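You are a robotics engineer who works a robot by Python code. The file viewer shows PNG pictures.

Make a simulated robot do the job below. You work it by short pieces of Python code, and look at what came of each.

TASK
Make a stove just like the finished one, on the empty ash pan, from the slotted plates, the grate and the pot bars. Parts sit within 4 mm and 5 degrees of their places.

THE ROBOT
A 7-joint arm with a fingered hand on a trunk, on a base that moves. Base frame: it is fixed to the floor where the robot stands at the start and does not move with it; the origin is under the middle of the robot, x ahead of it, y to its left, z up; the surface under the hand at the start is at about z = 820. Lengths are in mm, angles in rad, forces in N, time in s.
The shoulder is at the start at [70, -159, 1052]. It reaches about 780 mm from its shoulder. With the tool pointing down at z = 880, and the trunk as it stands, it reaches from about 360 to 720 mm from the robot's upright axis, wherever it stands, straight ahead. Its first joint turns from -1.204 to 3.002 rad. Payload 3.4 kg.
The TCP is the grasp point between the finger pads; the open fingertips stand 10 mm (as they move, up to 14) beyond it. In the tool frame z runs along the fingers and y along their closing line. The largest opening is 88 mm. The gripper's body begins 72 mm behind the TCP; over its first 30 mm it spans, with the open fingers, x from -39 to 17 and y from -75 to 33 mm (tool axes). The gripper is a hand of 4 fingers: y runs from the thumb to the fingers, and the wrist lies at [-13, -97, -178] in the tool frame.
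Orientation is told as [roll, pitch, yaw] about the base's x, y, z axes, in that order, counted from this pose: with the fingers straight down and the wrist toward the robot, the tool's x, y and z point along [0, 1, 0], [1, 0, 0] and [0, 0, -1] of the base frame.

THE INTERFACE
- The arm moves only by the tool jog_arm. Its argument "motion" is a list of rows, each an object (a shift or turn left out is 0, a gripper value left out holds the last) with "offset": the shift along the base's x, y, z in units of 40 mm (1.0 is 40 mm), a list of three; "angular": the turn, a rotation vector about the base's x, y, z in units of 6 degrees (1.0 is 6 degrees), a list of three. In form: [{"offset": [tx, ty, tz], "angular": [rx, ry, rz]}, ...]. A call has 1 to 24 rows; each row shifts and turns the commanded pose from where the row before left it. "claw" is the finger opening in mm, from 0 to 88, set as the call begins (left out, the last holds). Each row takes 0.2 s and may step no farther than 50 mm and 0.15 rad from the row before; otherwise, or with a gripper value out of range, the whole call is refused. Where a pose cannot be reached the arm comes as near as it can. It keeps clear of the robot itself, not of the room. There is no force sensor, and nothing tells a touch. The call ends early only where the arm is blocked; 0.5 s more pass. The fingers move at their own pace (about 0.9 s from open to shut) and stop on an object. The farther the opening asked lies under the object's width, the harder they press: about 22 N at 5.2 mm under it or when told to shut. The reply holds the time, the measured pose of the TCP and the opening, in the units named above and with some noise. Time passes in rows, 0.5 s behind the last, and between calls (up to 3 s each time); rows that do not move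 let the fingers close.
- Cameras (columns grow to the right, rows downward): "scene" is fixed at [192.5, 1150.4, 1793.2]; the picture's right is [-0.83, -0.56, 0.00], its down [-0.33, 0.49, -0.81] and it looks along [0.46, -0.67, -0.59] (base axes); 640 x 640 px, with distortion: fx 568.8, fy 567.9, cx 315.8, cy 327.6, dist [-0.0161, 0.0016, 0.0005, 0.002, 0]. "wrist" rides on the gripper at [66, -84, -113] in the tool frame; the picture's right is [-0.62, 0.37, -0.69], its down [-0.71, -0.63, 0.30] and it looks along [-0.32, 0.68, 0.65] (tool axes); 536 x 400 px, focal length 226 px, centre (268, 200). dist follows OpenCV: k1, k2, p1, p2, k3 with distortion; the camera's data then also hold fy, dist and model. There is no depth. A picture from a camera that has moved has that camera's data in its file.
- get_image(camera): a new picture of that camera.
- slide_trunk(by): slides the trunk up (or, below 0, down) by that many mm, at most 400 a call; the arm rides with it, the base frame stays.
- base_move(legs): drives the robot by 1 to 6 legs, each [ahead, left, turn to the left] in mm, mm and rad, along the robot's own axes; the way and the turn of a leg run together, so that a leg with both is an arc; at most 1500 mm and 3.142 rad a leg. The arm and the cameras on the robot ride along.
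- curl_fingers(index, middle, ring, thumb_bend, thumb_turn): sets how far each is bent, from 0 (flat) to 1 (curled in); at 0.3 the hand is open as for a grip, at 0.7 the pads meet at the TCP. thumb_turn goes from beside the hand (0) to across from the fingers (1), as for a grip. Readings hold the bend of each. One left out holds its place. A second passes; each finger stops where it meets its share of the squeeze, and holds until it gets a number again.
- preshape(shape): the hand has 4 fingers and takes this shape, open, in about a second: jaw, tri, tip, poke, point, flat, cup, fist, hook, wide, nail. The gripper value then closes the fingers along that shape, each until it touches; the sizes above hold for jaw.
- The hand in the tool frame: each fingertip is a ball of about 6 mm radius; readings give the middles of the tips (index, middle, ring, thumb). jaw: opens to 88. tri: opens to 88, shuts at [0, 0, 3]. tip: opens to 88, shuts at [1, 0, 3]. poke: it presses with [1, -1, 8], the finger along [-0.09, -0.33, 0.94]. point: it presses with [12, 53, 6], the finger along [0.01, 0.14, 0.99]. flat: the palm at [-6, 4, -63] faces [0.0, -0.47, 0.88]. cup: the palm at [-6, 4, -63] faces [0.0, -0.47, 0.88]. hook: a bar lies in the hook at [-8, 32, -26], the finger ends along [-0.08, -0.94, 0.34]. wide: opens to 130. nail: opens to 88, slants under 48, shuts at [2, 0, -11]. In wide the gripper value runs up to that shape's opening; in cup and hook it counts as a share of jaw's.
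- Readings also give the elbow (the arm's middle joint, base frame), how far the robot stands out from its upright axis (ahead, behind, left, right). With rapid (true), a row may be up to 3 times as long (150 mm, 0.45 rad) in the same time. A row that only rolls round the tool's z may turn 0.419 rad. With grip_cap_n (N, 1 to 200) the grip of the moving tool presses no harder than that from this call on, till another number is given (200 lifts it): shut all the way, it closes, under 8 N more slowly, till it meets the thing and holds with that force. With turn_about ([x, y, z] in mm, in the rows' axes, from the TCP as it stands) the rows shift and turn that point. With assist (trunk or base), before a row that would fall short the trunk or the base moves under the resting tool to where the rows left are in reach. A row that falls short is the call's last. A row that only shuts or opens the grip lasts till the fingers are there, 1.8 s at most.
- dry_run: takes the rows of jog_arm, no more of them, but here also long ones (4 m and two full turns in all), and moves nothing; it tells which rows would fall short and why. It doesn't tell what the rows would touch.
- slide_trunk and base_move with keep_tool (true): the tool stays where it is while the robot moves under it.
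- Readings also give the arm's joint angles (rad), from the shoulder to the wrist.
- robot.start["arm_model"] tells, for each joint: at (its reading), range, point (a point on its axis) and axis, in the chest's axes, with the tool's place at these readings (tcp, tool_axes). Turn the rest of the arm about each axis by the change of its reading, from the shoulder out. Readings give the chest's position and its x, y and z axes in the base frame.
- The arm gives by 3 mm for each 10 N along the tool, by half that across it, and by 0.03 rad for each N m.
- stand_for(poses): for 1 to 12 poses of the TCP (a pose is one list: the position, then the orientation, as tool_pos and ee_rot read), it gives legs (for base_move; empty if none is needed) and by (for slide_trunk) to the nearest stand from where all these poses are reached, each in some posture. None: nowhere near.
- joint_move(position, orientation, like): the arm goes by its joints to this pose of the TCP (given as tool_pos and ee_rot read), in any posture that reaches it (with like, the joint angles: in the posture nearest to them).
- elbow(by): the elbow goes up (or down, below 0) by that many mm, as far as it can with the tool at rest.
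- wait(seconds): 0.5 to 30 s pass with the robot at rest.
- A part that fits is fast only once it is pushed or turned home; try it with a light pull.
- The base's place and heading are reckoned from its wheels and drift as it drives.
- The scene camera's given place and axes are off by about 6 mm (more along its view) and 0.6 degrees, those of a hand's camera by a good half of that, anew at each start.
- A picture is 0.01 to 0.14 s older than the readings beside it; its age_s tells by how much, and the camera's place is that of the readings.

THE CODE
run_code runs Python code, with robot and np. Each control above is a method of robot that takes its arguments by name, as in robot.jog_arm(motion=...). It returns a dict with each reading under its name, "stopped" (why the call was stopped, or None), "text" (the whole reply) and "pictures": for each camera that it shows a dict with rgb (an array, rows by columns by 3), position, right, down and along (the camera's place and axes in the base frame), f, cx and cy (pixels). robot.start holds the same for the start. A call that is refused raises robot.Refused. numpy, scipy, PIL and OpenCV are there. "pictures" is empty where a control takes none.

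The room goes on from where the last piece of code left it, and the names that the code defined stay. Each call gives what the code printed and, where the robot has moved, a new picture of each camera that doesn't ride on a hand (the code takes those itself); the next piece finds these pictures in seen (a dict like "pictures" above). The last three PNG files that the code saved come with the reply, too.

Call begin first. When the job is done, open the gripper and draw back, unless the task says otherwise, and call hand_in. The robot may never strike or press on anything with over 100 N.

Request:
begin()

```text
The code runs in /workdir/runs/start0.
t: 0.0
tool_pos: [412.4, -362.8, 1075.8]
ee_rot: [0.001, 0.002, -0.001]
finger_gap: 87.6
shape: jaw
bend: [0.3, 0.3, 0.3, 0.3, 0.97]
fingertips: [[4.7, 48.8, 2.5], [-9.0, 50.0, 3.1], [-23.1, 49.6, 0.2], [0.6, -49.7, 0.8]]
joint angles: [2.63, -0.302, -1.196, 1.88, -1.892, 1.236, 1.695]
elbow: [215.6, -105.8, 1287.8]
trunk travel left (down, up): [-675.0, 165.0]
robot x, y, heading: [0.6, 0.9, 0.0]
stands out: [477.0, 225.0, 225.0, 415.0]
chest position: [1.6, -0.5, 1052.7]
chest axes: [[1.0, 0.0, -0.0003], [0.0, 1.0, 0.0011], [0.0003, -0.0011, 1.0]]
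at 0 s; pictures: scene
```

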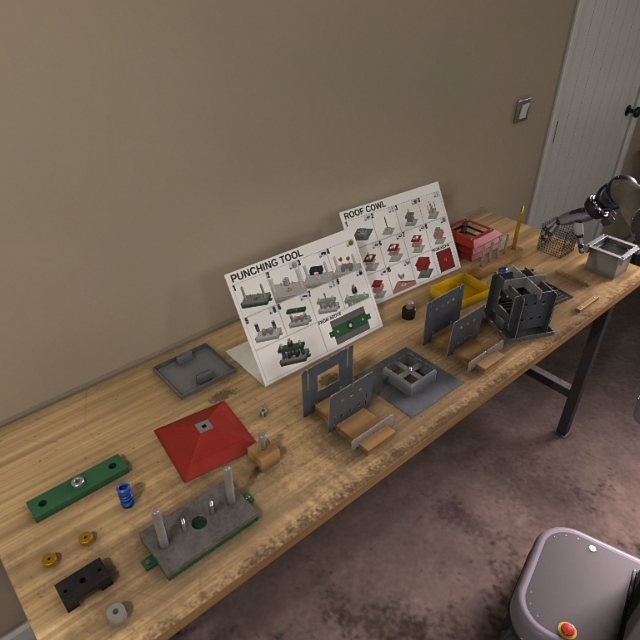

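```python
from PIL import Image
import json
s=robot.start
print({k:v for k,v in s.items() if k not in('pictures','text')})
p=s['pictures']['scene']
print({k:v for k,v in p.items() if k!='rgb'})
im=Image.fromarray(p['rgb'])
im.crop((280,230,600,480)).resize((1280,1000),Image.LANCZOS).save('a.png')
r=robot.get_image(camera='wrist')
print(r['text'])
w=r['pictures']['wrist']
print({k:v for k,v in w.items() if k!='rgb'})
Image.fromarray(w['rgb']).resize((1072,800),Image.LANCZOS).save('b.png')
```

```text
{'stopped': None, 't': 0.0, 'tool_pos': [412.4, -362.8, 1075.8], 'ee_rot': [0.001, 0.002, -0.001], 'finger_gap': 87.6, 'shape': 'jaw', 'bend': [0.3, 0.3, 0.3, 0.3, 0.97], 'fingertips': [[4.7, 48.8, 2.5], [-9.0, 50.0, 3.1], [-23.1, 49.6, 0.2], [0.6, -49.7, 0.8]], 'joint angles': [2.63, -0.302, -1.196, 1.88, -1.892, 1.236, 1.695], 'elbow': [215.6, -105.8, 1287.8], 'trunk travel left (down, up)': [-675.0, 165.0], 'robot x, y, heading': [0.6, 0.9, 0.0], 'stands out': [477.0, 225.0, 225.0, 415.0], 'chest position': [1.6, -0.5, 1052.7], 'chest axes': [[1.0, 0.0, -0.0003], [0.0, 1.0, 0.0011], [0.0003, -0.0011, 1.0]], 'arm_model': {'at': [2.63056, -0.30159, -1.19642, 1.87902, -1.89194, 1.23517, 1.69384], 'range': [[-1.15192, 2.96706], [-0.40143, 2.56563], [-2.56563, 2.56563], [0.03491, 2.51327], [-2.86234, 2.86234], [-2.00713, 2.00713], [-3.00197, 3.00197]], 'point': [[69.6, -91.0, 0.4], [69.6, -157.7, 0.5], [108.8, -132.7, 70.3], [213.2, -99.8, 235.2], [257.1, -187.0, 240.4], [314.9, -373.3, 202.2], [348.0, -373.3, 158.3]], 'axis': [[0.0, -1.0, 0.0011], [0.8724, -0.0005, -0.4888], [0.4668, 0.2979, 0.8327], [0.7589, 0.3486, -0.5501], [0.2911, -0.9372, -0.1924], [0.7924, 0.1235, 0.5974], [0.6021, -0.0005, -0.7984]], 'slides': [False, False, False, False, False, False, False], 'tcp':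 [411.8, -360.8, 24.4], 'tool_axes': [[-0.0003, 1.0, -0.0008], [1.0, 0.0003, 0.0003], [0.0003, -0.0008, -1.0]]}}
{'position': array([ 192.5, 1150.4, 1793.2]), 'right': array([-0.8262, -0.5634,  0.    ]), 'down': array([-0.3315,  0.4861, -0.8086]), 'along': array([ 0.4555, -0.6681, -0.5884]), 'f': 568.8, 'cx': 315.8, 'cy': 327.6, 'fy': 567.9, 'dist': array([-0.0161,  0.0016,  0.0005,  0.002 ,  0.    ]), 'model': 'radial', 'age_s': 0.038}
taken
{'position': array([ 328.3, -297. , 1187.5]), 'right': array([ 0.3698, -0.6207,  0.6913]), 'down': array([-0.6301, -0.7143, -0.3043]), 'along': array([ 0.6827, -0.3231, -0.6553]), 'f': 225.8, 'cx': 268.0, 'cy': 200.0, 'age_s': 0.045}
at 0 s; pictures: a.png, b.png
```

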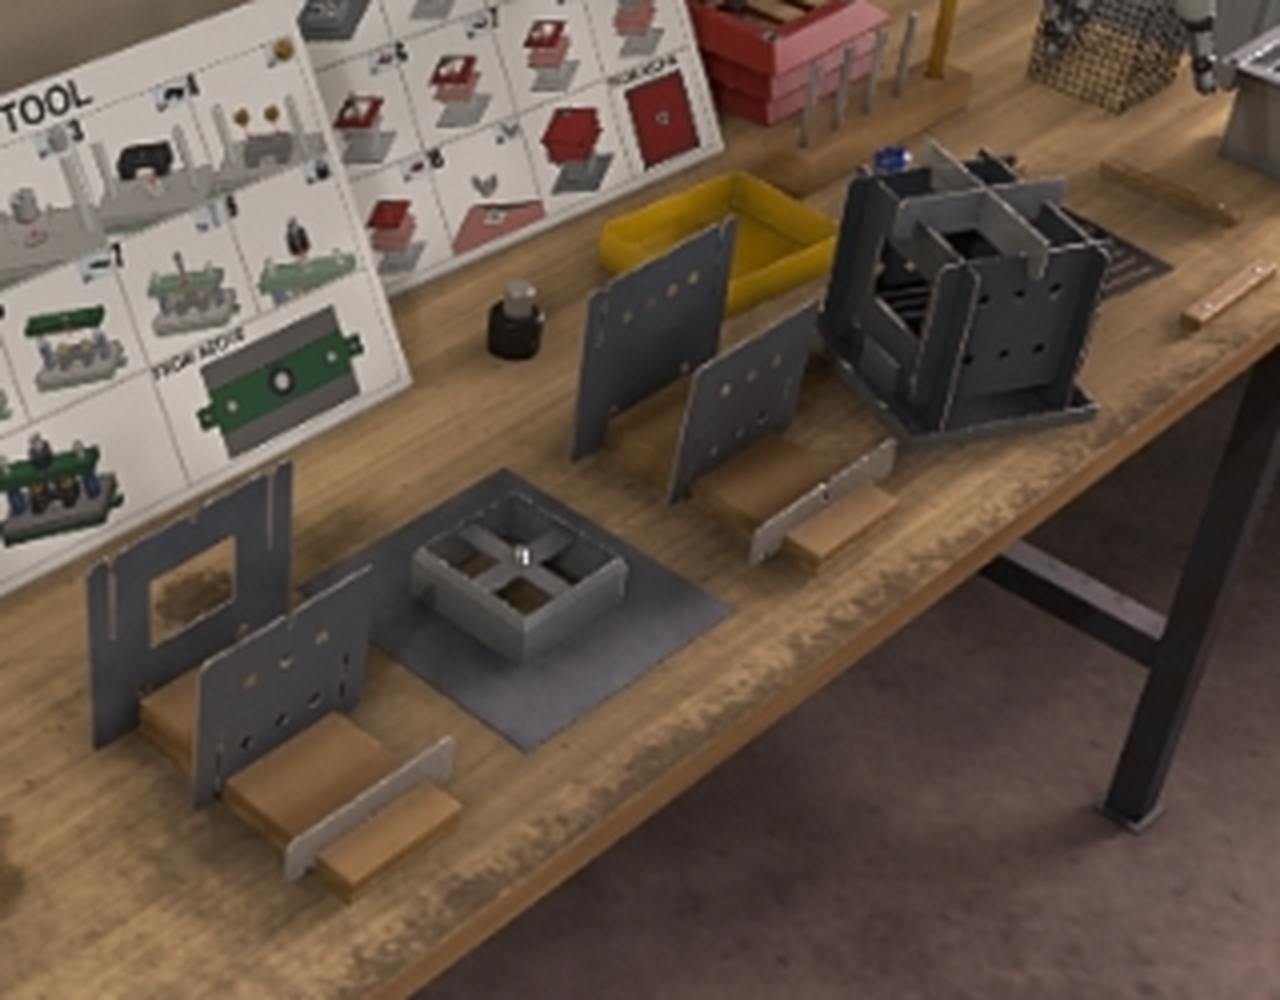

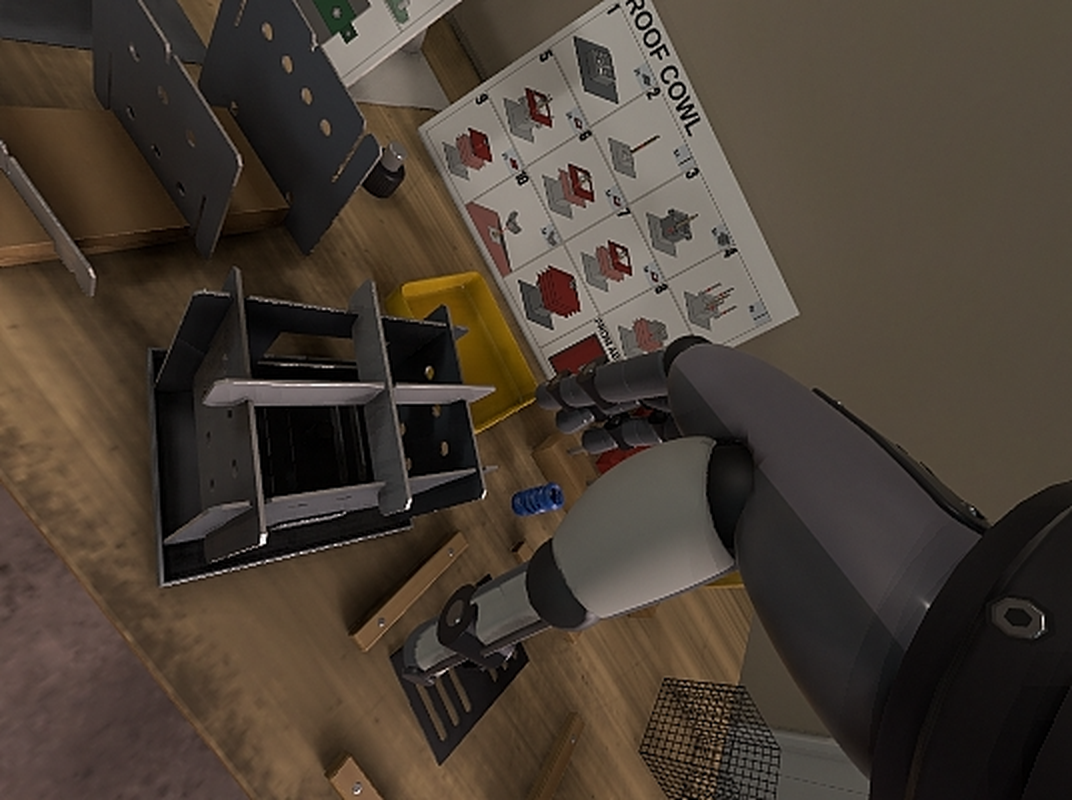

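```python
import cv2
from scipy.spatial.transform import Rotation as Rot
np.set_printoptions(precision=2,suppress=True,linewidth=150)
def ray(p,u,v):
    if 'dist' in p:
        K=np.array([[p['f'],0,p['cx']],[0,p.get('fy',p['f']),p['cy']],[0,0,1.]])
        x,y=cv2.undistortPoints(np.array([[[u,v]]],float),K,np.array(p['dist'],float))[0,0]
    else:
        x=(u-p['cx'])/p['f'];y=(v-p['cy'])/p['f']
    d=np.array(p['along'])+x*np.array(p['right'])+y*np.array(p['down'])
    return np.array(p['position'],float),d/np.linalg.norm(d)
def onz(p,u,v,z):
    o,d=ray(p,u,v);return o+d*(z-o[2])/d[2]
def proj(p,P):
    P=np.atleast_2d(np.array(P,float))-np.array(p['position'])
    c=np.stack([P@np.array(p['right']),P@np.array(p['down']),P@np.array(p['along'])],1)
    if 'dist' in p:
        K=np.array([[p['f'],0,p['cx']],[0,p.get('fy',p['f']),p['cy']],[0,0,1.]])
        return cv2.projectPoints(c,np.zeros(3),np.zeros(3),K,np.array(p['dist'],float))[0][:,0]
    return np.stack([p['cx']+p['f']*c[:,0]/c[:,2],p['cy']+p['f']*c[:,1]/c[:,2]],1)
def tri(obs):
    A=np.zeros((3,3));b=np.zeros(3)
    for p,u,v in obs:
        o,d=ray(p,u,v);M=np.eye(3)-np.outer(d,d);A+=M;b+=M@o
    X=np.linalg.solve(A,b)
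    return X,[float(np.linalg.norm(proj(p,X)[0]-[u,v]).round(1)) for p,u,v in obs]
sc0=s['pictures']['scene']
for n,(u,v) in dict(pan=(195,370),pan1=(153,368),pan2=(205,344),pan3=(237,371),pan4=(182,398),stove=(520,322),rackL=(350,425),rackR=(470,350),grate=(560,295),edge1=(180,630),edge2=(600,315),punchL=(265,386),punchR=(384,326),red=(205,440),cowlbase=(412,382),back=(0,425),back2=(490,212)).items():
    print(n,onz(sc0,u,v,820))
im.crop((120,310,280,430)).resize((1280,960),Image.LANCZOS).save('a.png')
im.crop((460,180,640,360)).resize((1080,1080),Image.LANCZOS).save('b.png')
```

```text
pan [1102.26  382.66  820.  ]
pan1 [1200.42  439.81  820.  ]
pan2 [1158.35  284.83  820.  ]
pan3 [1007.82  323.07  820.  ]
pan4 [1053.2   479.47  820.  ]
stove [ 464.51 -317.14  820.  ]
rackL [659.66 322.45 820.  ]
rackR [ 535.43 -107.32  820.  ]
grate [ 407.53 -534.46  820.  ]
edge1 [647.   891.08 820.  ]
edge2 [ 277.32 -489.01  820.  ]
punchL [910.17 327.72 820.  ]
punchR [785.97 -73.32 820.  ]
red [908.91 550.26 820.  ]
cowlbase [607.76 102.73 820.  ]
back [1343.51  791.23  820.  ]
back2 [  812.83 -1008.89   820.  ]
at 0 s; pictures: a.png, b.png
```

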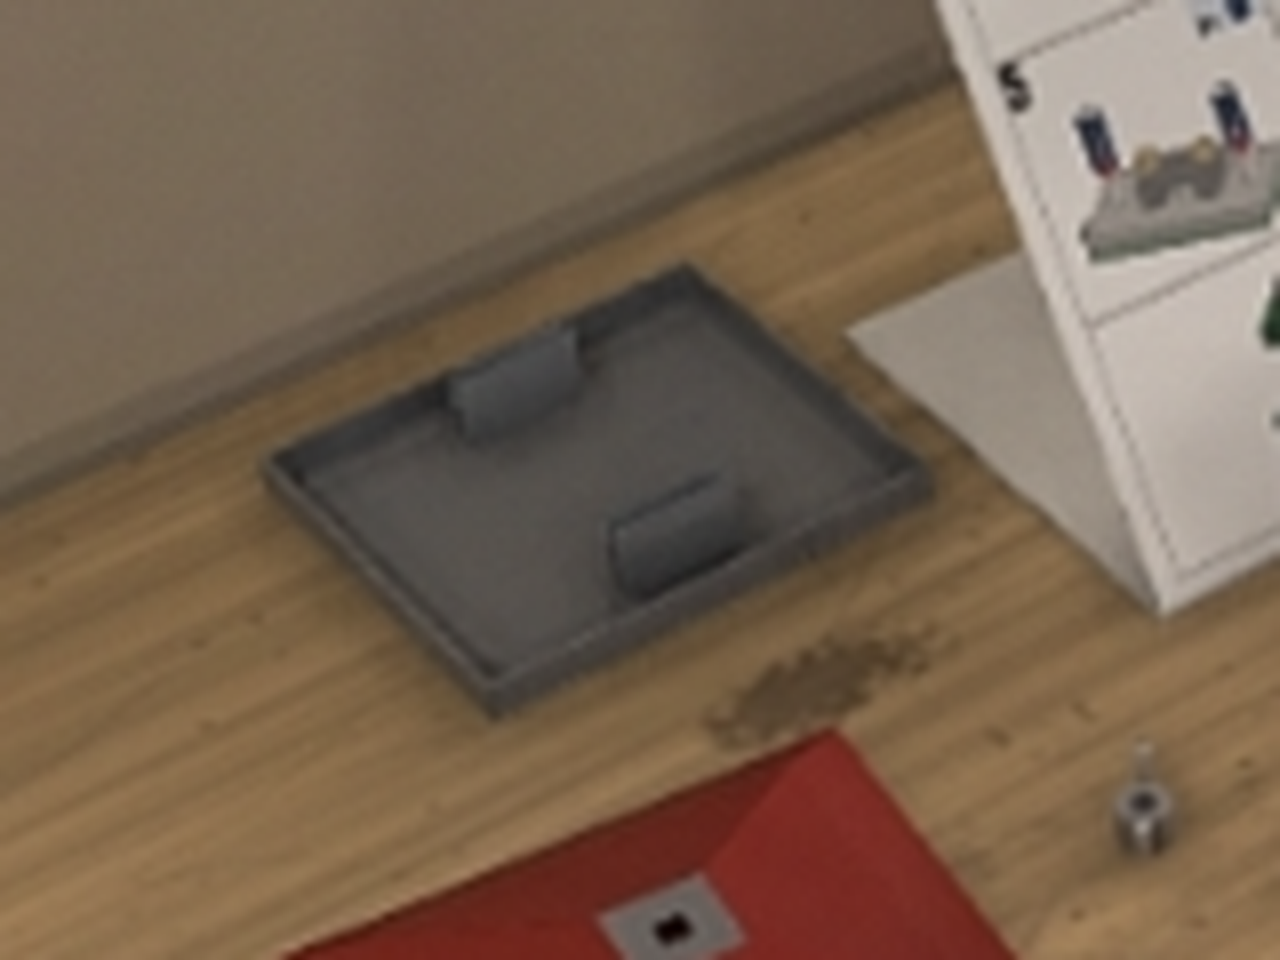

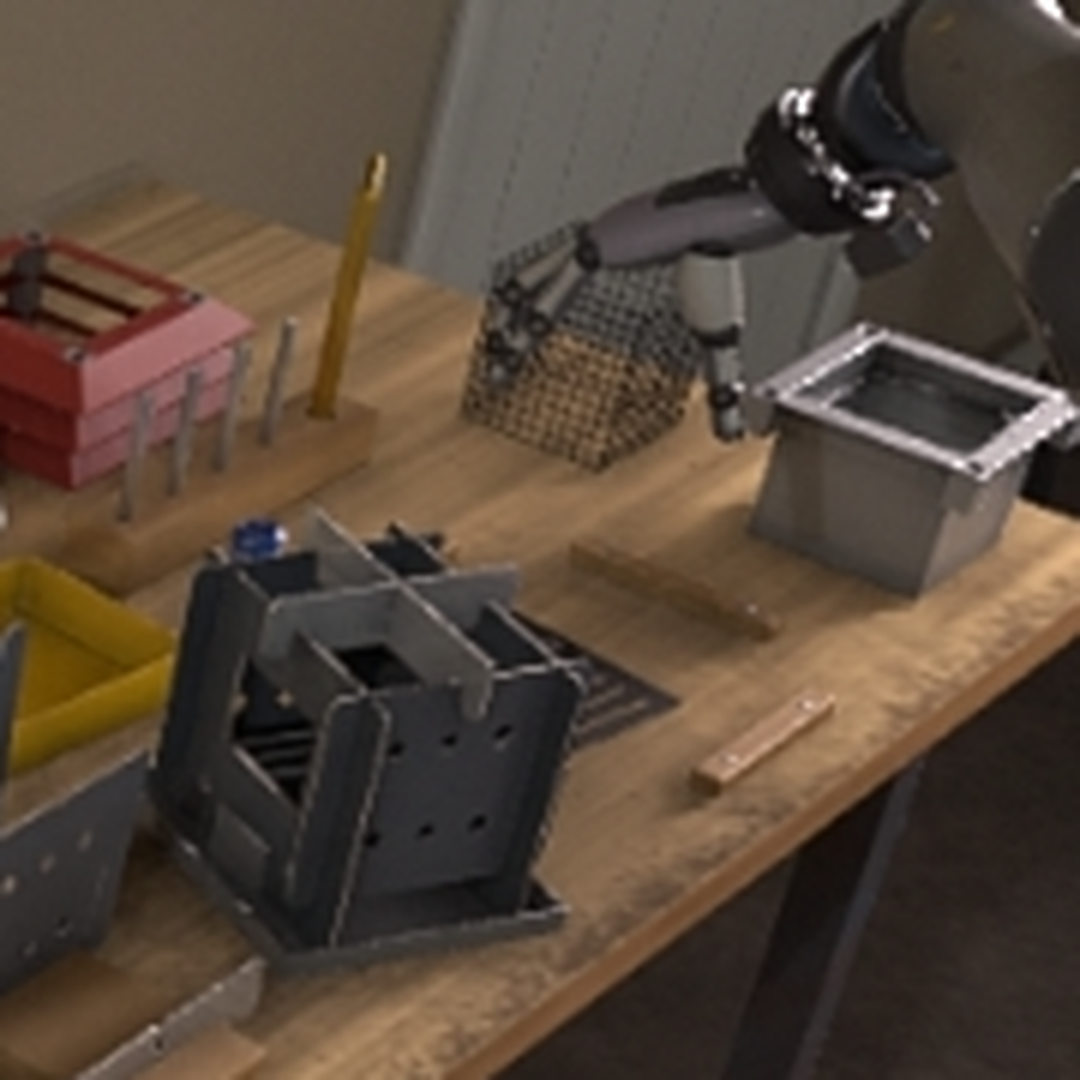

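```python
R0=np.array([[0,1,0],[1,0,0],[0,0,-1.]]).T
def Rof(rpy): return Rot.from_euler('xyz',rpy).as_matrix()@R0
def rpyof(R): return Rot.from_matrix(R@R0.T).as_euler('xyz')
last=dict(s)
def upd(r):
    global last
    for k,v in r.items():
        if k!='pictures': last[k]=v
    if r.get('stopped'): print('STOPPED:',r['stopped'])
    return r
def cur(): return np.array(last['tool_pos'],float),Rof(last['ee_rot'])
def mkrows(dp,dr,step=30,astep=0.1,n=None):
    if n is None: n=max(1,int(np.ceil(max(np.linalg.norm(dp)/step,np.linalg.norm(dr)/astep))))
    return [dict(offset=list(map(float,dp/n/40)),angular=list(map(float,dr/n/np.radians(6)))) for i in range(n)]
def goto(P=None,R=None,step=30,astep=0.1,dry=False,**kw):
    p0,Rc=cur()
    P=p0 if P is None else np.array(P,float)
    R=Rc if R is None else R
    rows=mkrows(P-p0,Rot.from_matrix(R@Rc.T).as_rotvec(),step,astep)
    if dry:
        return robot.dry_run(motion=mkrows(P-p0,Rot.from_matrix(R@Rc.T).as_rotvec(),n=min(24,len(rows))))['text']
    while rows:
        r=upd(robot.jog_arm(motion=rows[:24],**kw)); rows=rows[24:]
        if r.get('stopped'): break
    p1,R1=cur()
    print('at',p1,np.degrees(last['ee_rot']),'err',P-p1,np.degrees(Rot.from_matrix(R@R1.T).as_rotvec()),'gap',last['finger_gap'])
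    return r
pics={}
def shot(name,cam='wrist',scale=2,save=True):
    r=robot.get_image(camera=cam);p=r['pictures'][cam];p=dict(p);p['tool']=cur();pics[name]=p
    if save:
        im=Image.fromarray(p['rgb']);im.resize((im.width*scale,im.height*scale),Image.LANCZOS).save(name+'.png')
    return p
w0=w
p0,Rc=cur()
camP=Rc.T@(w['position']-p0);camR=Rc.T@np.stack([w['right'],w['down'],w['along']],1)
print(camP,camR)
r=robot.get_image(camera='wrist');print(r.keys())
print(goto([412,-420,1150],Rof([0,0.4,0]),dry=True))
r=goto([412,-420,1150],Rof([0,0.4,0]))
print(r['text'], r['pictures'].keys())
shot('s1');
```

```text
[  65.83  -84.39 -111.47] [[-0.62 -0.72 -0.32]
 [ 0.37 -0.63  0.68]
 [-0.69  0.3   0.65]]
dict_keys(['stopped', 'text', 'taken', 'pictures'])
every row is in reach
fingertips at the last pose, as now bent (base frame): [[456.0, -414.0, 1130.0], [457.0, -428.0, 1128.0], [458.0, -442.0, 1131.0], [365.0, -419.0, 1169.0]]
at [ 411.7 -419.5 1148.5] [ 0.17 22.98  0.11] err [ 0.3 -0.5  1.5] [-0.16 -0.06 -0.05] gap 87.9
t: 1.4
tool_pos: [411.7, -419.5, 1148.5]
ee_rot: [0.003, 0.401, 0.002]
finger_gap: 87.9
shape: jaw
bend: [0.3, 0.3, 0.3, 0.3, 0.97]
fingertips: [[4.7, 48.8, 2.5], [-9.0, 50.0, 3.1], [-23.1, 49.6, 0.2], [0.6, -49.7, 0.8]]
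joint angles: [2.47, 0.005, -1.333, 1.112, -2.253, 1.672, 2.068]
elbow: [250.5, -189.3, 1268.2]
joints allow a turn about the tool's z of: [1.222, -0.698]
trunk travel left (down, up): [-675.0, 165.0]
robot x, y, heading: [0.6, 0.9, 0.0]
stands out: [483.0, 225.0, 225.0, 481.0]
chest position: [1.7, -0.6, 1052.7]
chest axes: [[1.0, 0.0, -0.0004], [0.0, 1.0, 0.0011], [0.0004, -0.0011, 1.0]] dict_keys([])
at 1 s; pictures: scene, s1.png
```

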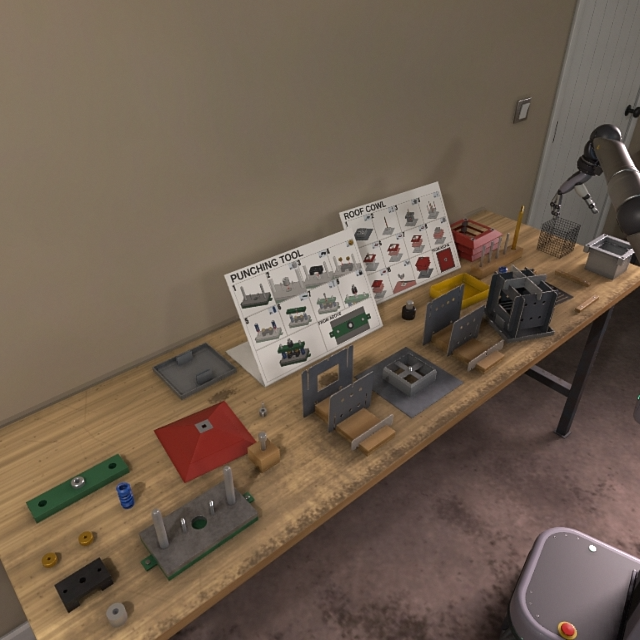

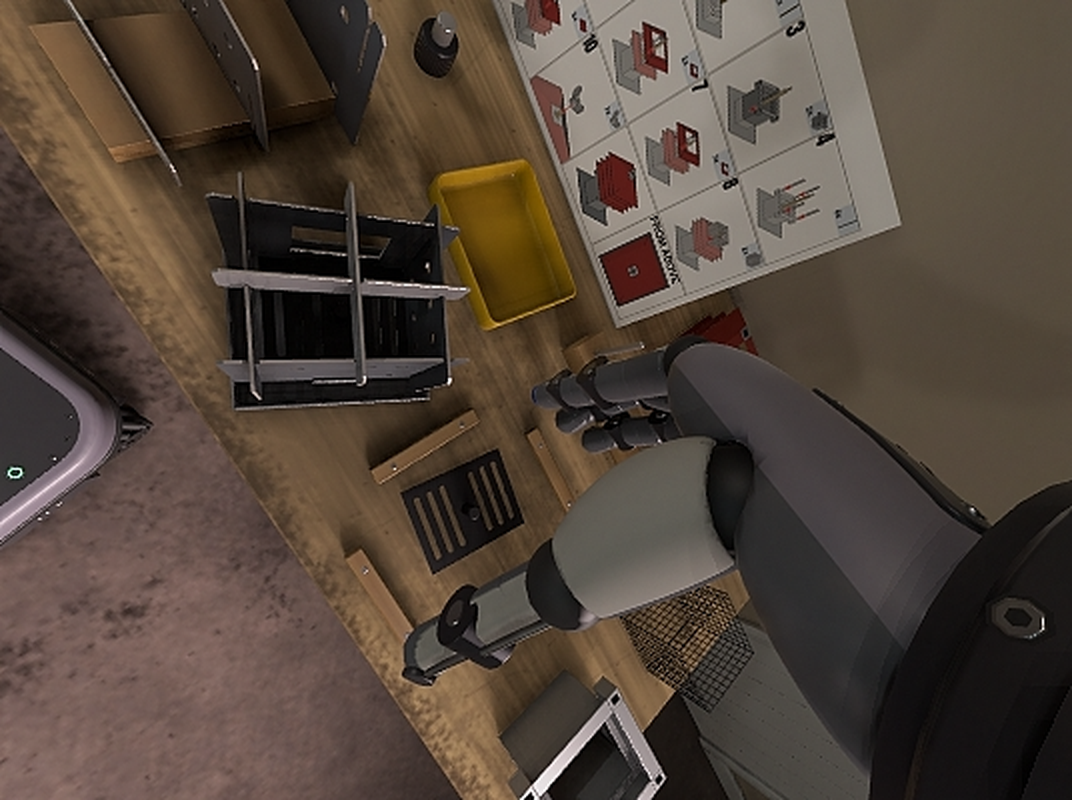

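```python
pics['w0']=w0
def T(*obs,sc=2):
    X,e=tri([(pics[n],(u+.5)/sc-.5,(v+.5)/sc-.5) for n,u,v in obs]);return X,e
def Z(n,u,v,z=820,sc=2): return onz(pics[n],(u+.5)/sc-.5,(v+.5)/sc-.5,z)
print(T(('w0',388,390),('s1',355,290)))
print(T(('w0',162,584),('s1',236,408)))
print(T(('w0',443,763),('s1',432,573)))
print(T(('w0',381,623),('s1',394,468)))
for u,v in [(402,492),(498,450),(523,521),(432,573),(372,470),(380,484),(480,422),(528,432),(541,427),(346,557),(358,549),(410,620)]: print((u,v),Z('s1',u,v))
def lookpose(target,R,d,uv=(190,140)):
    c=np.array([(uv[0]-268)/225.8,(uv[1]-200)/225.8,1]);c/=np.linalg.norm(c)
    cam=np.array(target)-d*(R@camR@c)
    return cam-R@camP
handpts=np.array([[x,y,z] for x in(-39,20) for y in(-57,62) for z in(-109,10)]+[[66,-84,-113],[-13,-97,-178]],float)
def lowest(P,R): 
    q=P+handpts@R.T; return q[np.argmin(q[:,2])]
for rpy in ([0,0.4,0],[0,0.7,0],[0.3,0.7,0],[-0.3,0.7,0],[0,0,0],[0,-0.4,0]):
    R=Rof(rpy);P=lookpose([460,-310,900],R,220);print(rpy,P,lowest(P,R),P+R@camP,R@camR[:,2])
```

```text
(array([ 466.5 , -322.75,  976.14]), [1.2, 1.0])
(array([ 361.43, -323.44,  819.33]), [0.5, 0.4])
(array([ 363.11, -558.9 ,  831.44]), [0.5, 0.3])
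(array([ 413.4 , -457.48,  824.69]), [0.1, 0.1])
(402, 492) [ 402.01 -481.52  820.  ]
(498, 450) [ 503.47 -529.7   820.  ]
(523, 521) [ 467.1  -610.18  820.  ]
(432, 573) [ 363.29 -563.77  820.  ]
(372, 470) [ 398.43 -444.3   820.  ]
(380, 484) [ 393.78 -459.66  820.  ]
(480, 422) [ 510.54 -492.05  820.  ]
(528, 432) [ 544.31 -543.2   820.  ]
(541, 427) [ 560.65 -551.7   820.  ]
(346, 557) [ 325.6  -484.86  820.  ]
(358, 549) [ 337.25 -488.17  820.  ]
(410, 620) [ 317.38 -578.11  820.  ]
[0, 0.4, 0] [ 423.61 -392.17  972.14] [ 476.82 -431.17  938.79] [ 389.29 -326.34 1107.67] [ 0.38 -0.32 -0.87]
[0, 0.7, 0] [ 446.55 -392.17  979.67] [ 487.53 -431.17  932.08] [ 453.81 -326.34 1119.29] [ 0.1  -0.32 -0.94]
[0.3, 0.7, 0] [ 429.4  -403.95  959.31] [ 463.24 -438.25  903.25] [ 445.99 -374.   1110.  ] [ 0.06 -0.12 -0.99]
[-0.3, 0.7, 0] [ 460.69 -373.05  996.46] [ 498.15 -356.9   944.69] [ 452.21 -277.22 1117.39] [ 0.18 -0.5  -0.85]
[0, 0, 0] [ 398.39 -392.17  952.27] [ 341.39 -431.17  942.27] [ 314.   -326.34 1063.74] [ 0.68 -0.32 -0.65]
[0, -0.4, 0] [ 382.89 -392.17  924.15] [ 334.29 -431.17  892.75] [ 261.76 -326.34  993.96] [ 0.88 -0.32 -0.34]
at 1 s; pictures: none, as the robot has not moved
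```

```python
def view(name,target,rpy,d,uv=(190,140),zmin=1000,scale=2,**kw):
    R=Rof(rpy);P=lookpose(target,R,d,uv)
    lo=lowest(P,R)
    if lo[2]<zmin: P=P+[0,0,zmin-lo[2]]
    t=goto(P,R,dry=True)
    if 'every row' not in t: print(name,P,t);return
    goto(P,R,**kw);robot.wait(seconds=0.5)
    return shot(name,scale=scale)
view('s2',[466,-322,950],[0,0.7,0],220,uv=(200,140))
view('s3',[466,-322,930],[0,0.0,0.0],240,uv=(200,140))
view('s4',[466,-322,930],[0,0.0,0.9],240,uv=(200,140));
```

```text
at [ 443.1 -399.6 1048.1] [-0.11 40.05  0.06] err [ 2.79  0.83 -0.51] [ 0.09  0.06 -0.13] gap 87.9
at [ 389.  -399.  1011.9] [-0.06 -0.11  0.11] err [-3.48 -0.76 -1.9 ] [ 0.06  0.11 -0.11] gap 87.9
at [ 472.9 -431.9 1010.7] [ 0.34  0.11 51.39] err [ 3.99 -1.48 -0.7 ] [-0.12 -0.34  0.17] gap 87.9
at 9 s; pictures: scene, s2.png, s3.png, s4.png
```

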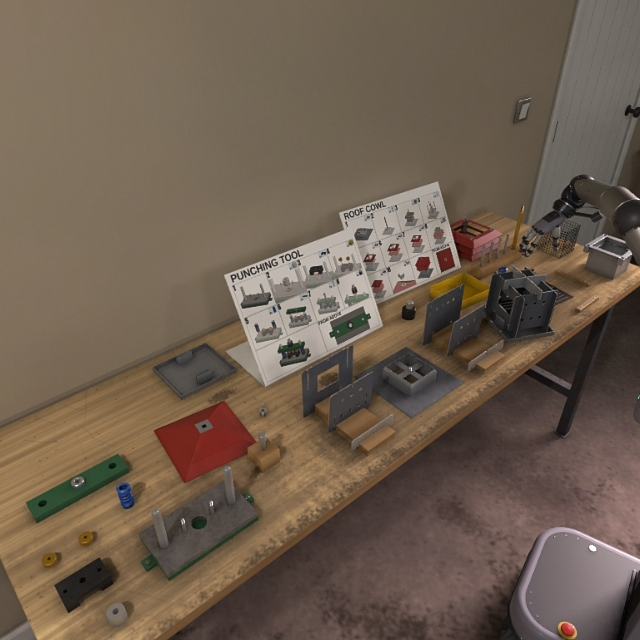

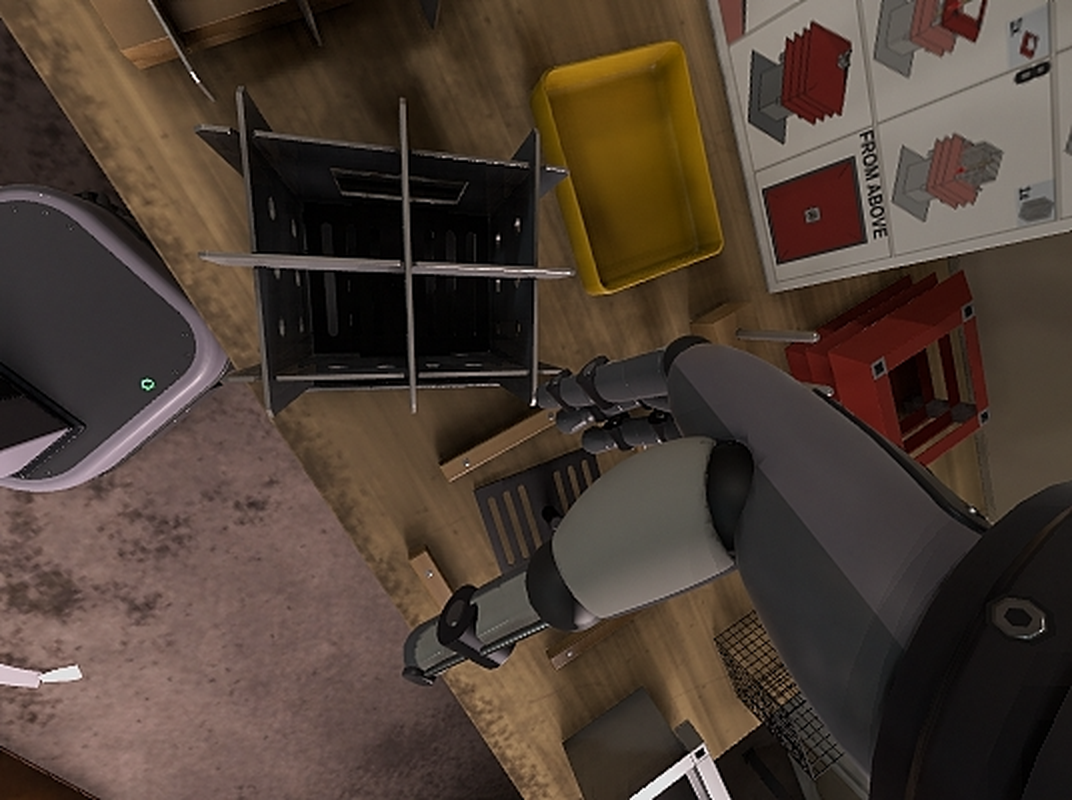

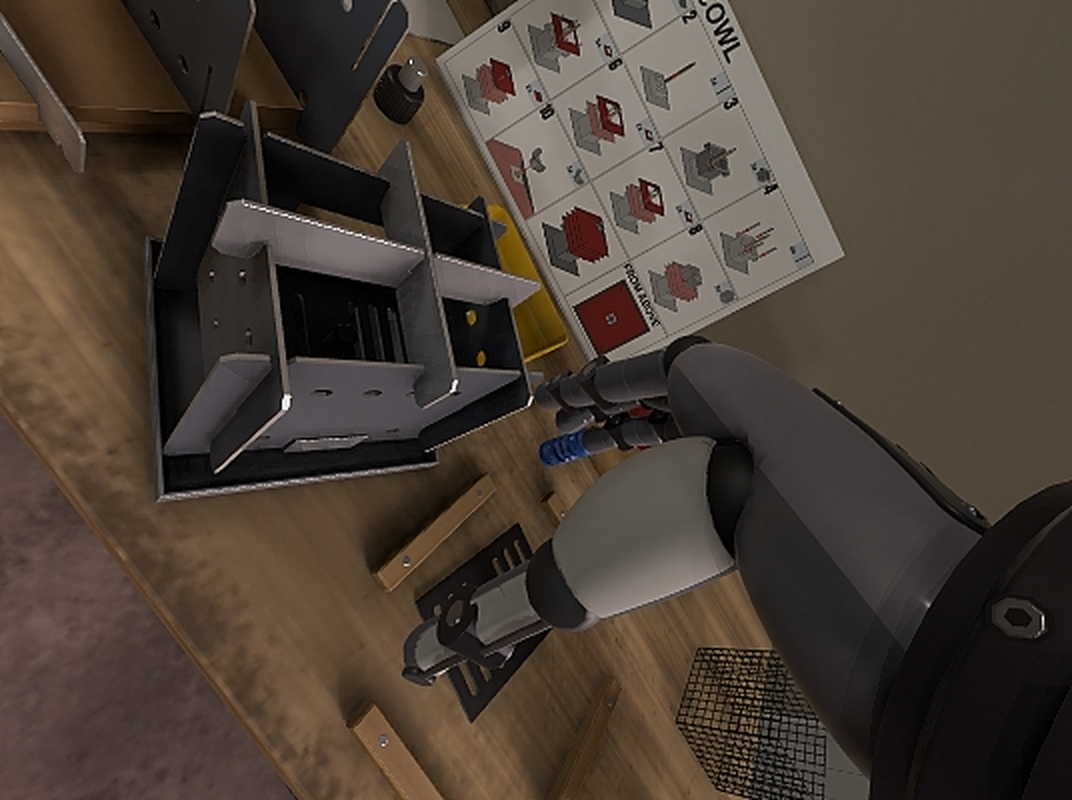

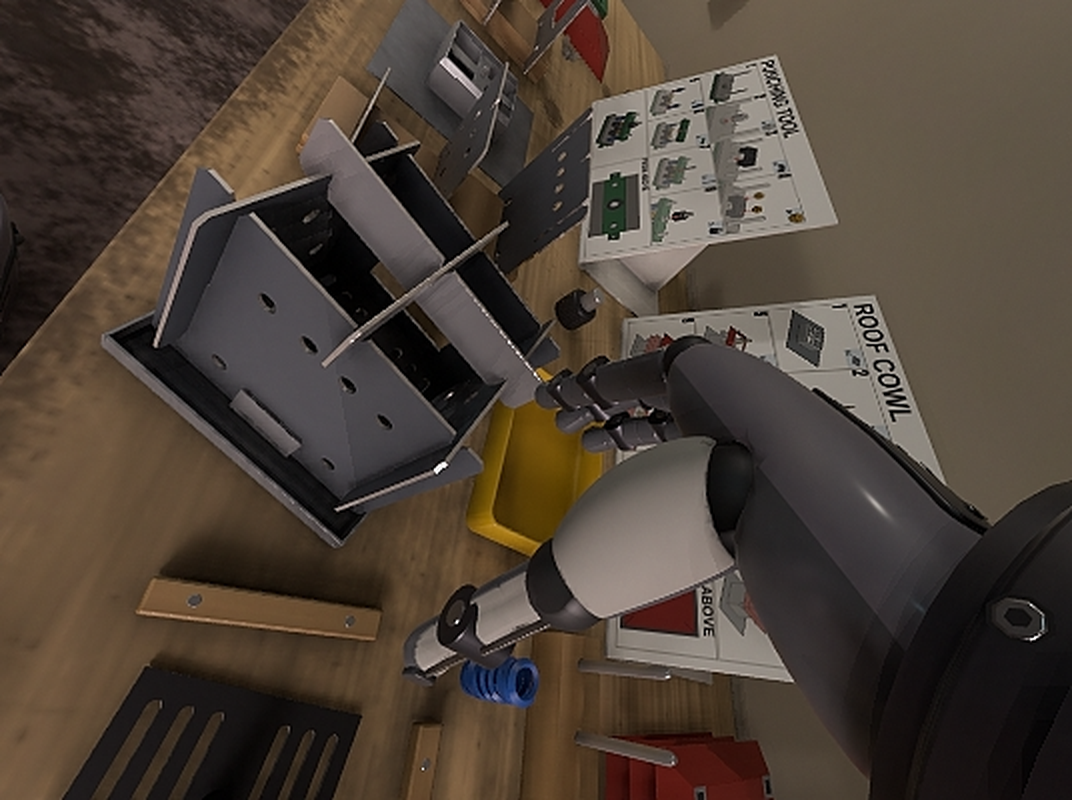

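```python
def rd(t=0.5):
    r=upd(robot.wait(seconds=t));return cur()
for i in range(4): 
    rd();print(last['tool_pos'],last['ee_rot'],last['joint angles'])
def zoom(name,box,sc=5,gam=0.6,out=None,grid=False):
    # box in 2x coordinates
    a=pics[name]['rgb'].astype(float)/255
    a=(a**gam*255).astype(np.uint8)
    im=Image.fromarray(a).crop([b//2 for b in box]);im=im.resize((im.width*sc,im.height*sc),Image.BICUBIC)
    im.save(out or name+'_z.png')
zoom('s2',(180,70,600,430),5,0.45)
zoom('s3',(130,90,560,510),5,0.5)
zoom('s4',(90,100,570,560),4,0.5)
```

```text
[472.9, -432.1, 1010.6] [0.006, 0.002, 0.896] [2.374, 0.337, -0.949, 1.082, -2.091, 1.604, 1.175]
[472.9, -432.1, 1010.6] [0.006, 0.002, 0.896] [2.374, 0.337, -0.949, 1.082, -2.091, 1.604, 1.175]
[472.9, -432.1, 1010.6] [0.006, 0.002, 0.896] [2.374, 0.337, -0.949, 1.082, -2.091, 1.604, 1.175]
[472.9, -432.1, 1010.6] [0.006, 0.002, 0.896] [2.374, 0.337, -0.949, 1.082, -2.091, 1.604, 1.175]
at 11 s; pictures: scene, s2_z.png, s3_z.png, s4_z.png
```

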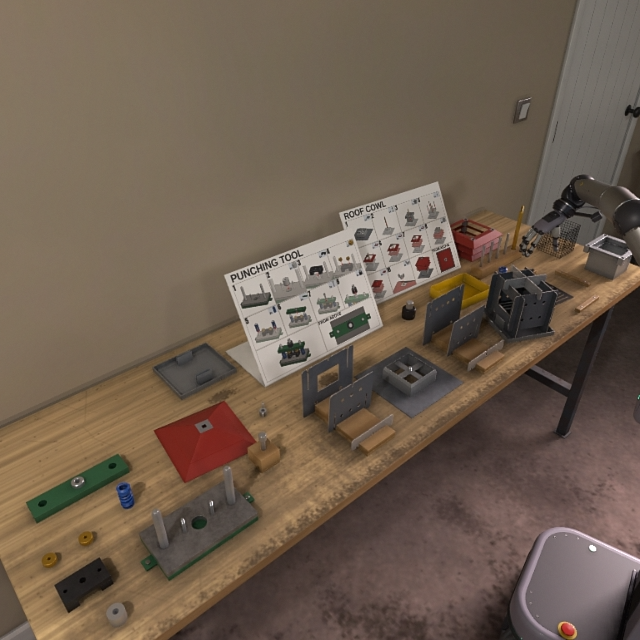

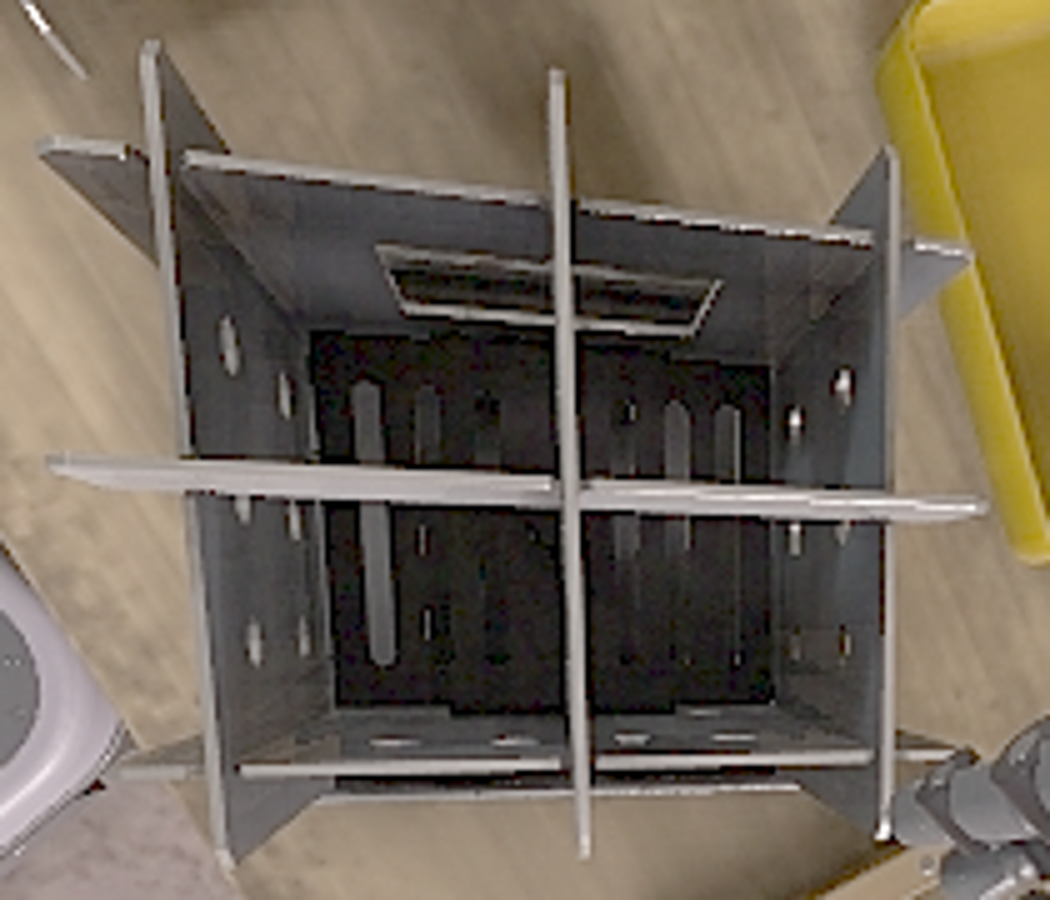

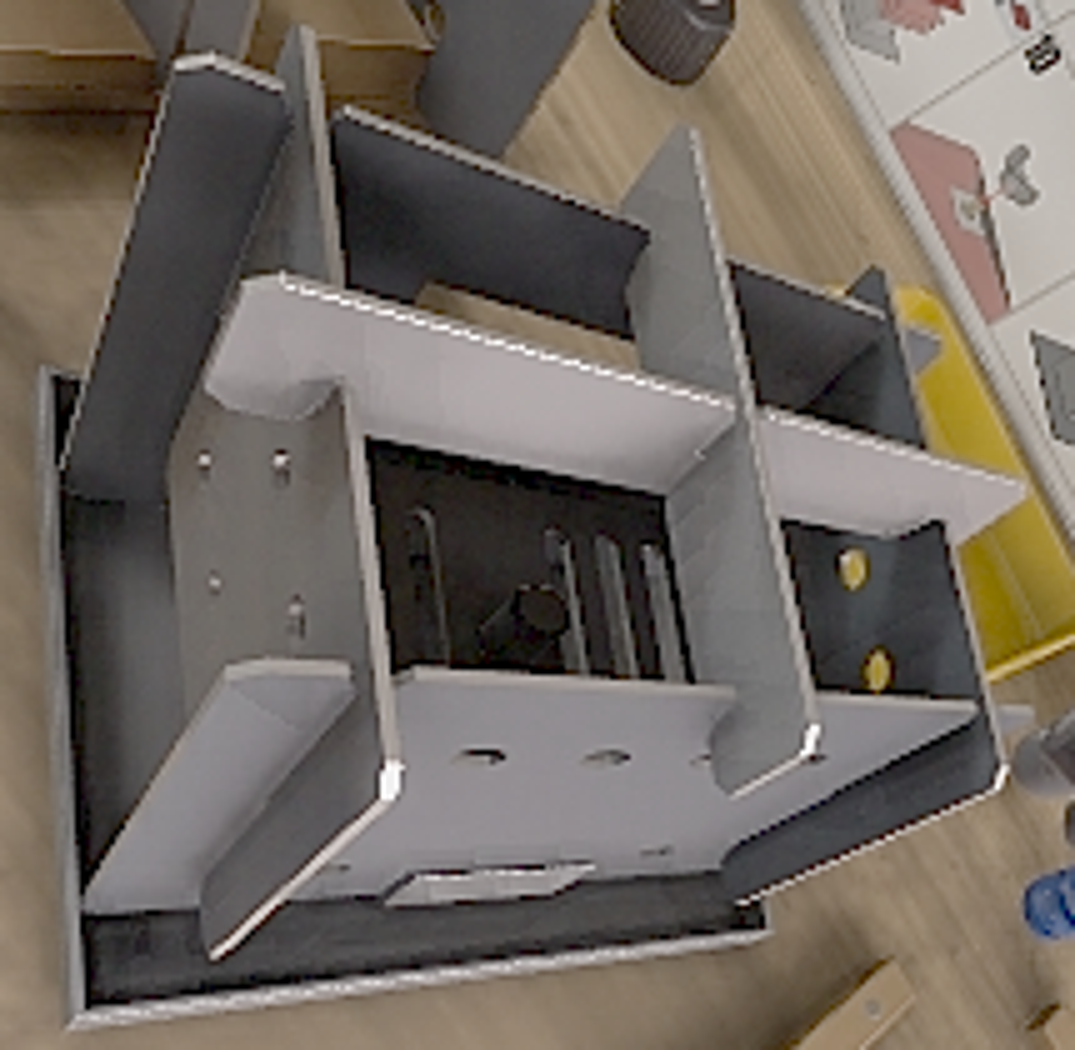

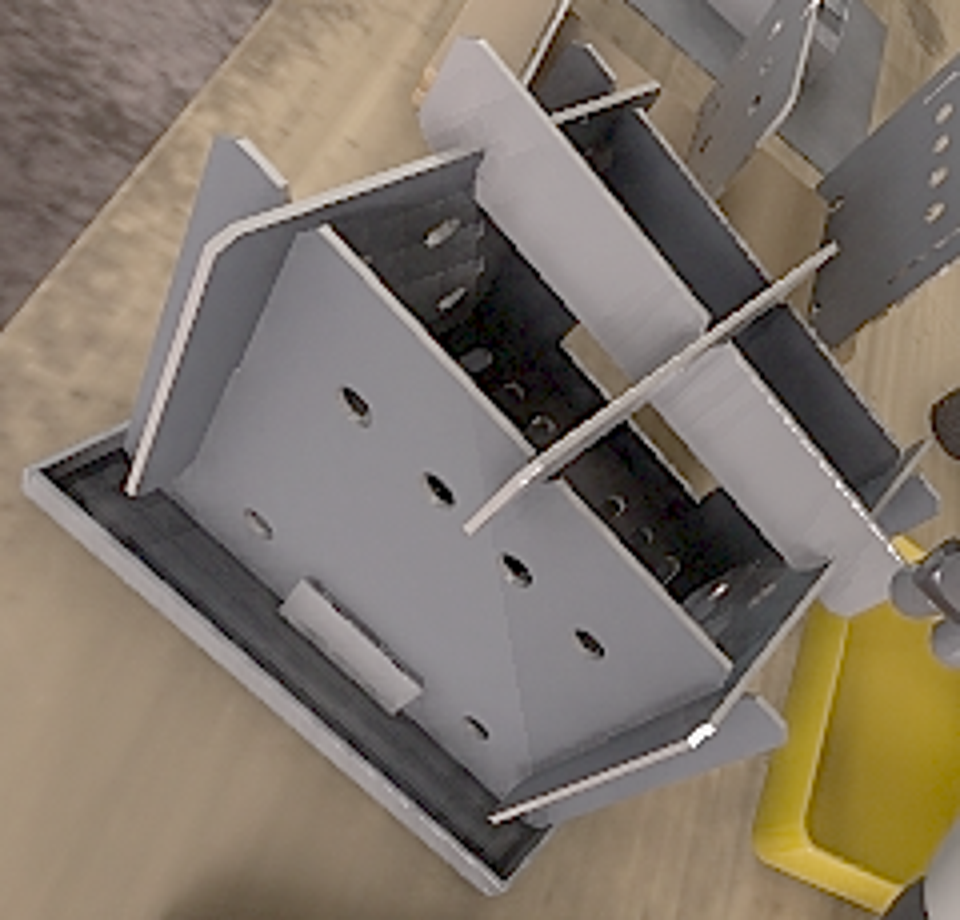

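```python
goto([420,-480,1040],Rof([0,0.2,0.3]))
view('g1',[430,-550,820],[0,0.5,0],300,uv=(190,150))
view('g2',[430,-550,820],[0,0.0,-0.26],260,uv=(190,150),zmin=960)
view('g3',[430,-550,820],[0,0.0,-1.0],260,uv=(190,150),zmin=1000);
```

```text
at [ 424.9 -480.5 1040.1] [-0.11 11.29 17.65] err [-4.9  0.5 -0.1] [ 0.06  0.2  -0.48] gap 87.9
g1 [ 390.9  -629.53 1038.5 ] would fall short: row 5, 6 (row 5: the arm is stretched; short by 17.0 mm and 0.052 rad; no clear posture reaches the last pose from here; it does with the base 0.0 mm ahead and -100.0 to the left; it does with the tool turned by [-0.332, -0.367, 0.175] rad about the base axes; with assist the robot looks for a place from which the rows are in reach)
fingertips at the last pose, as now bent (base frame): [[431.0, -624.0, 1012.0], [432.0, -638.0, 1011.0], [433.0, -652.0, 1014.0], [345.0, -629.0, 1061.0]]
at [ 328.  -604.6  966.8] [  0.06   0.23 -15.3 ] err [1.77 0.86 3.2 ] [-0.12 -0.21  0.4 ] gap 87.9
at [ 320.1 -521.7 1012.5] [ -0.23  -0.46 -57.52] err [-0.35 -0.4  -2.5 ] [0.51 0.05 0.23] gap 87.9
at 18 s; pictures: scene, g2.png, g3.png
```

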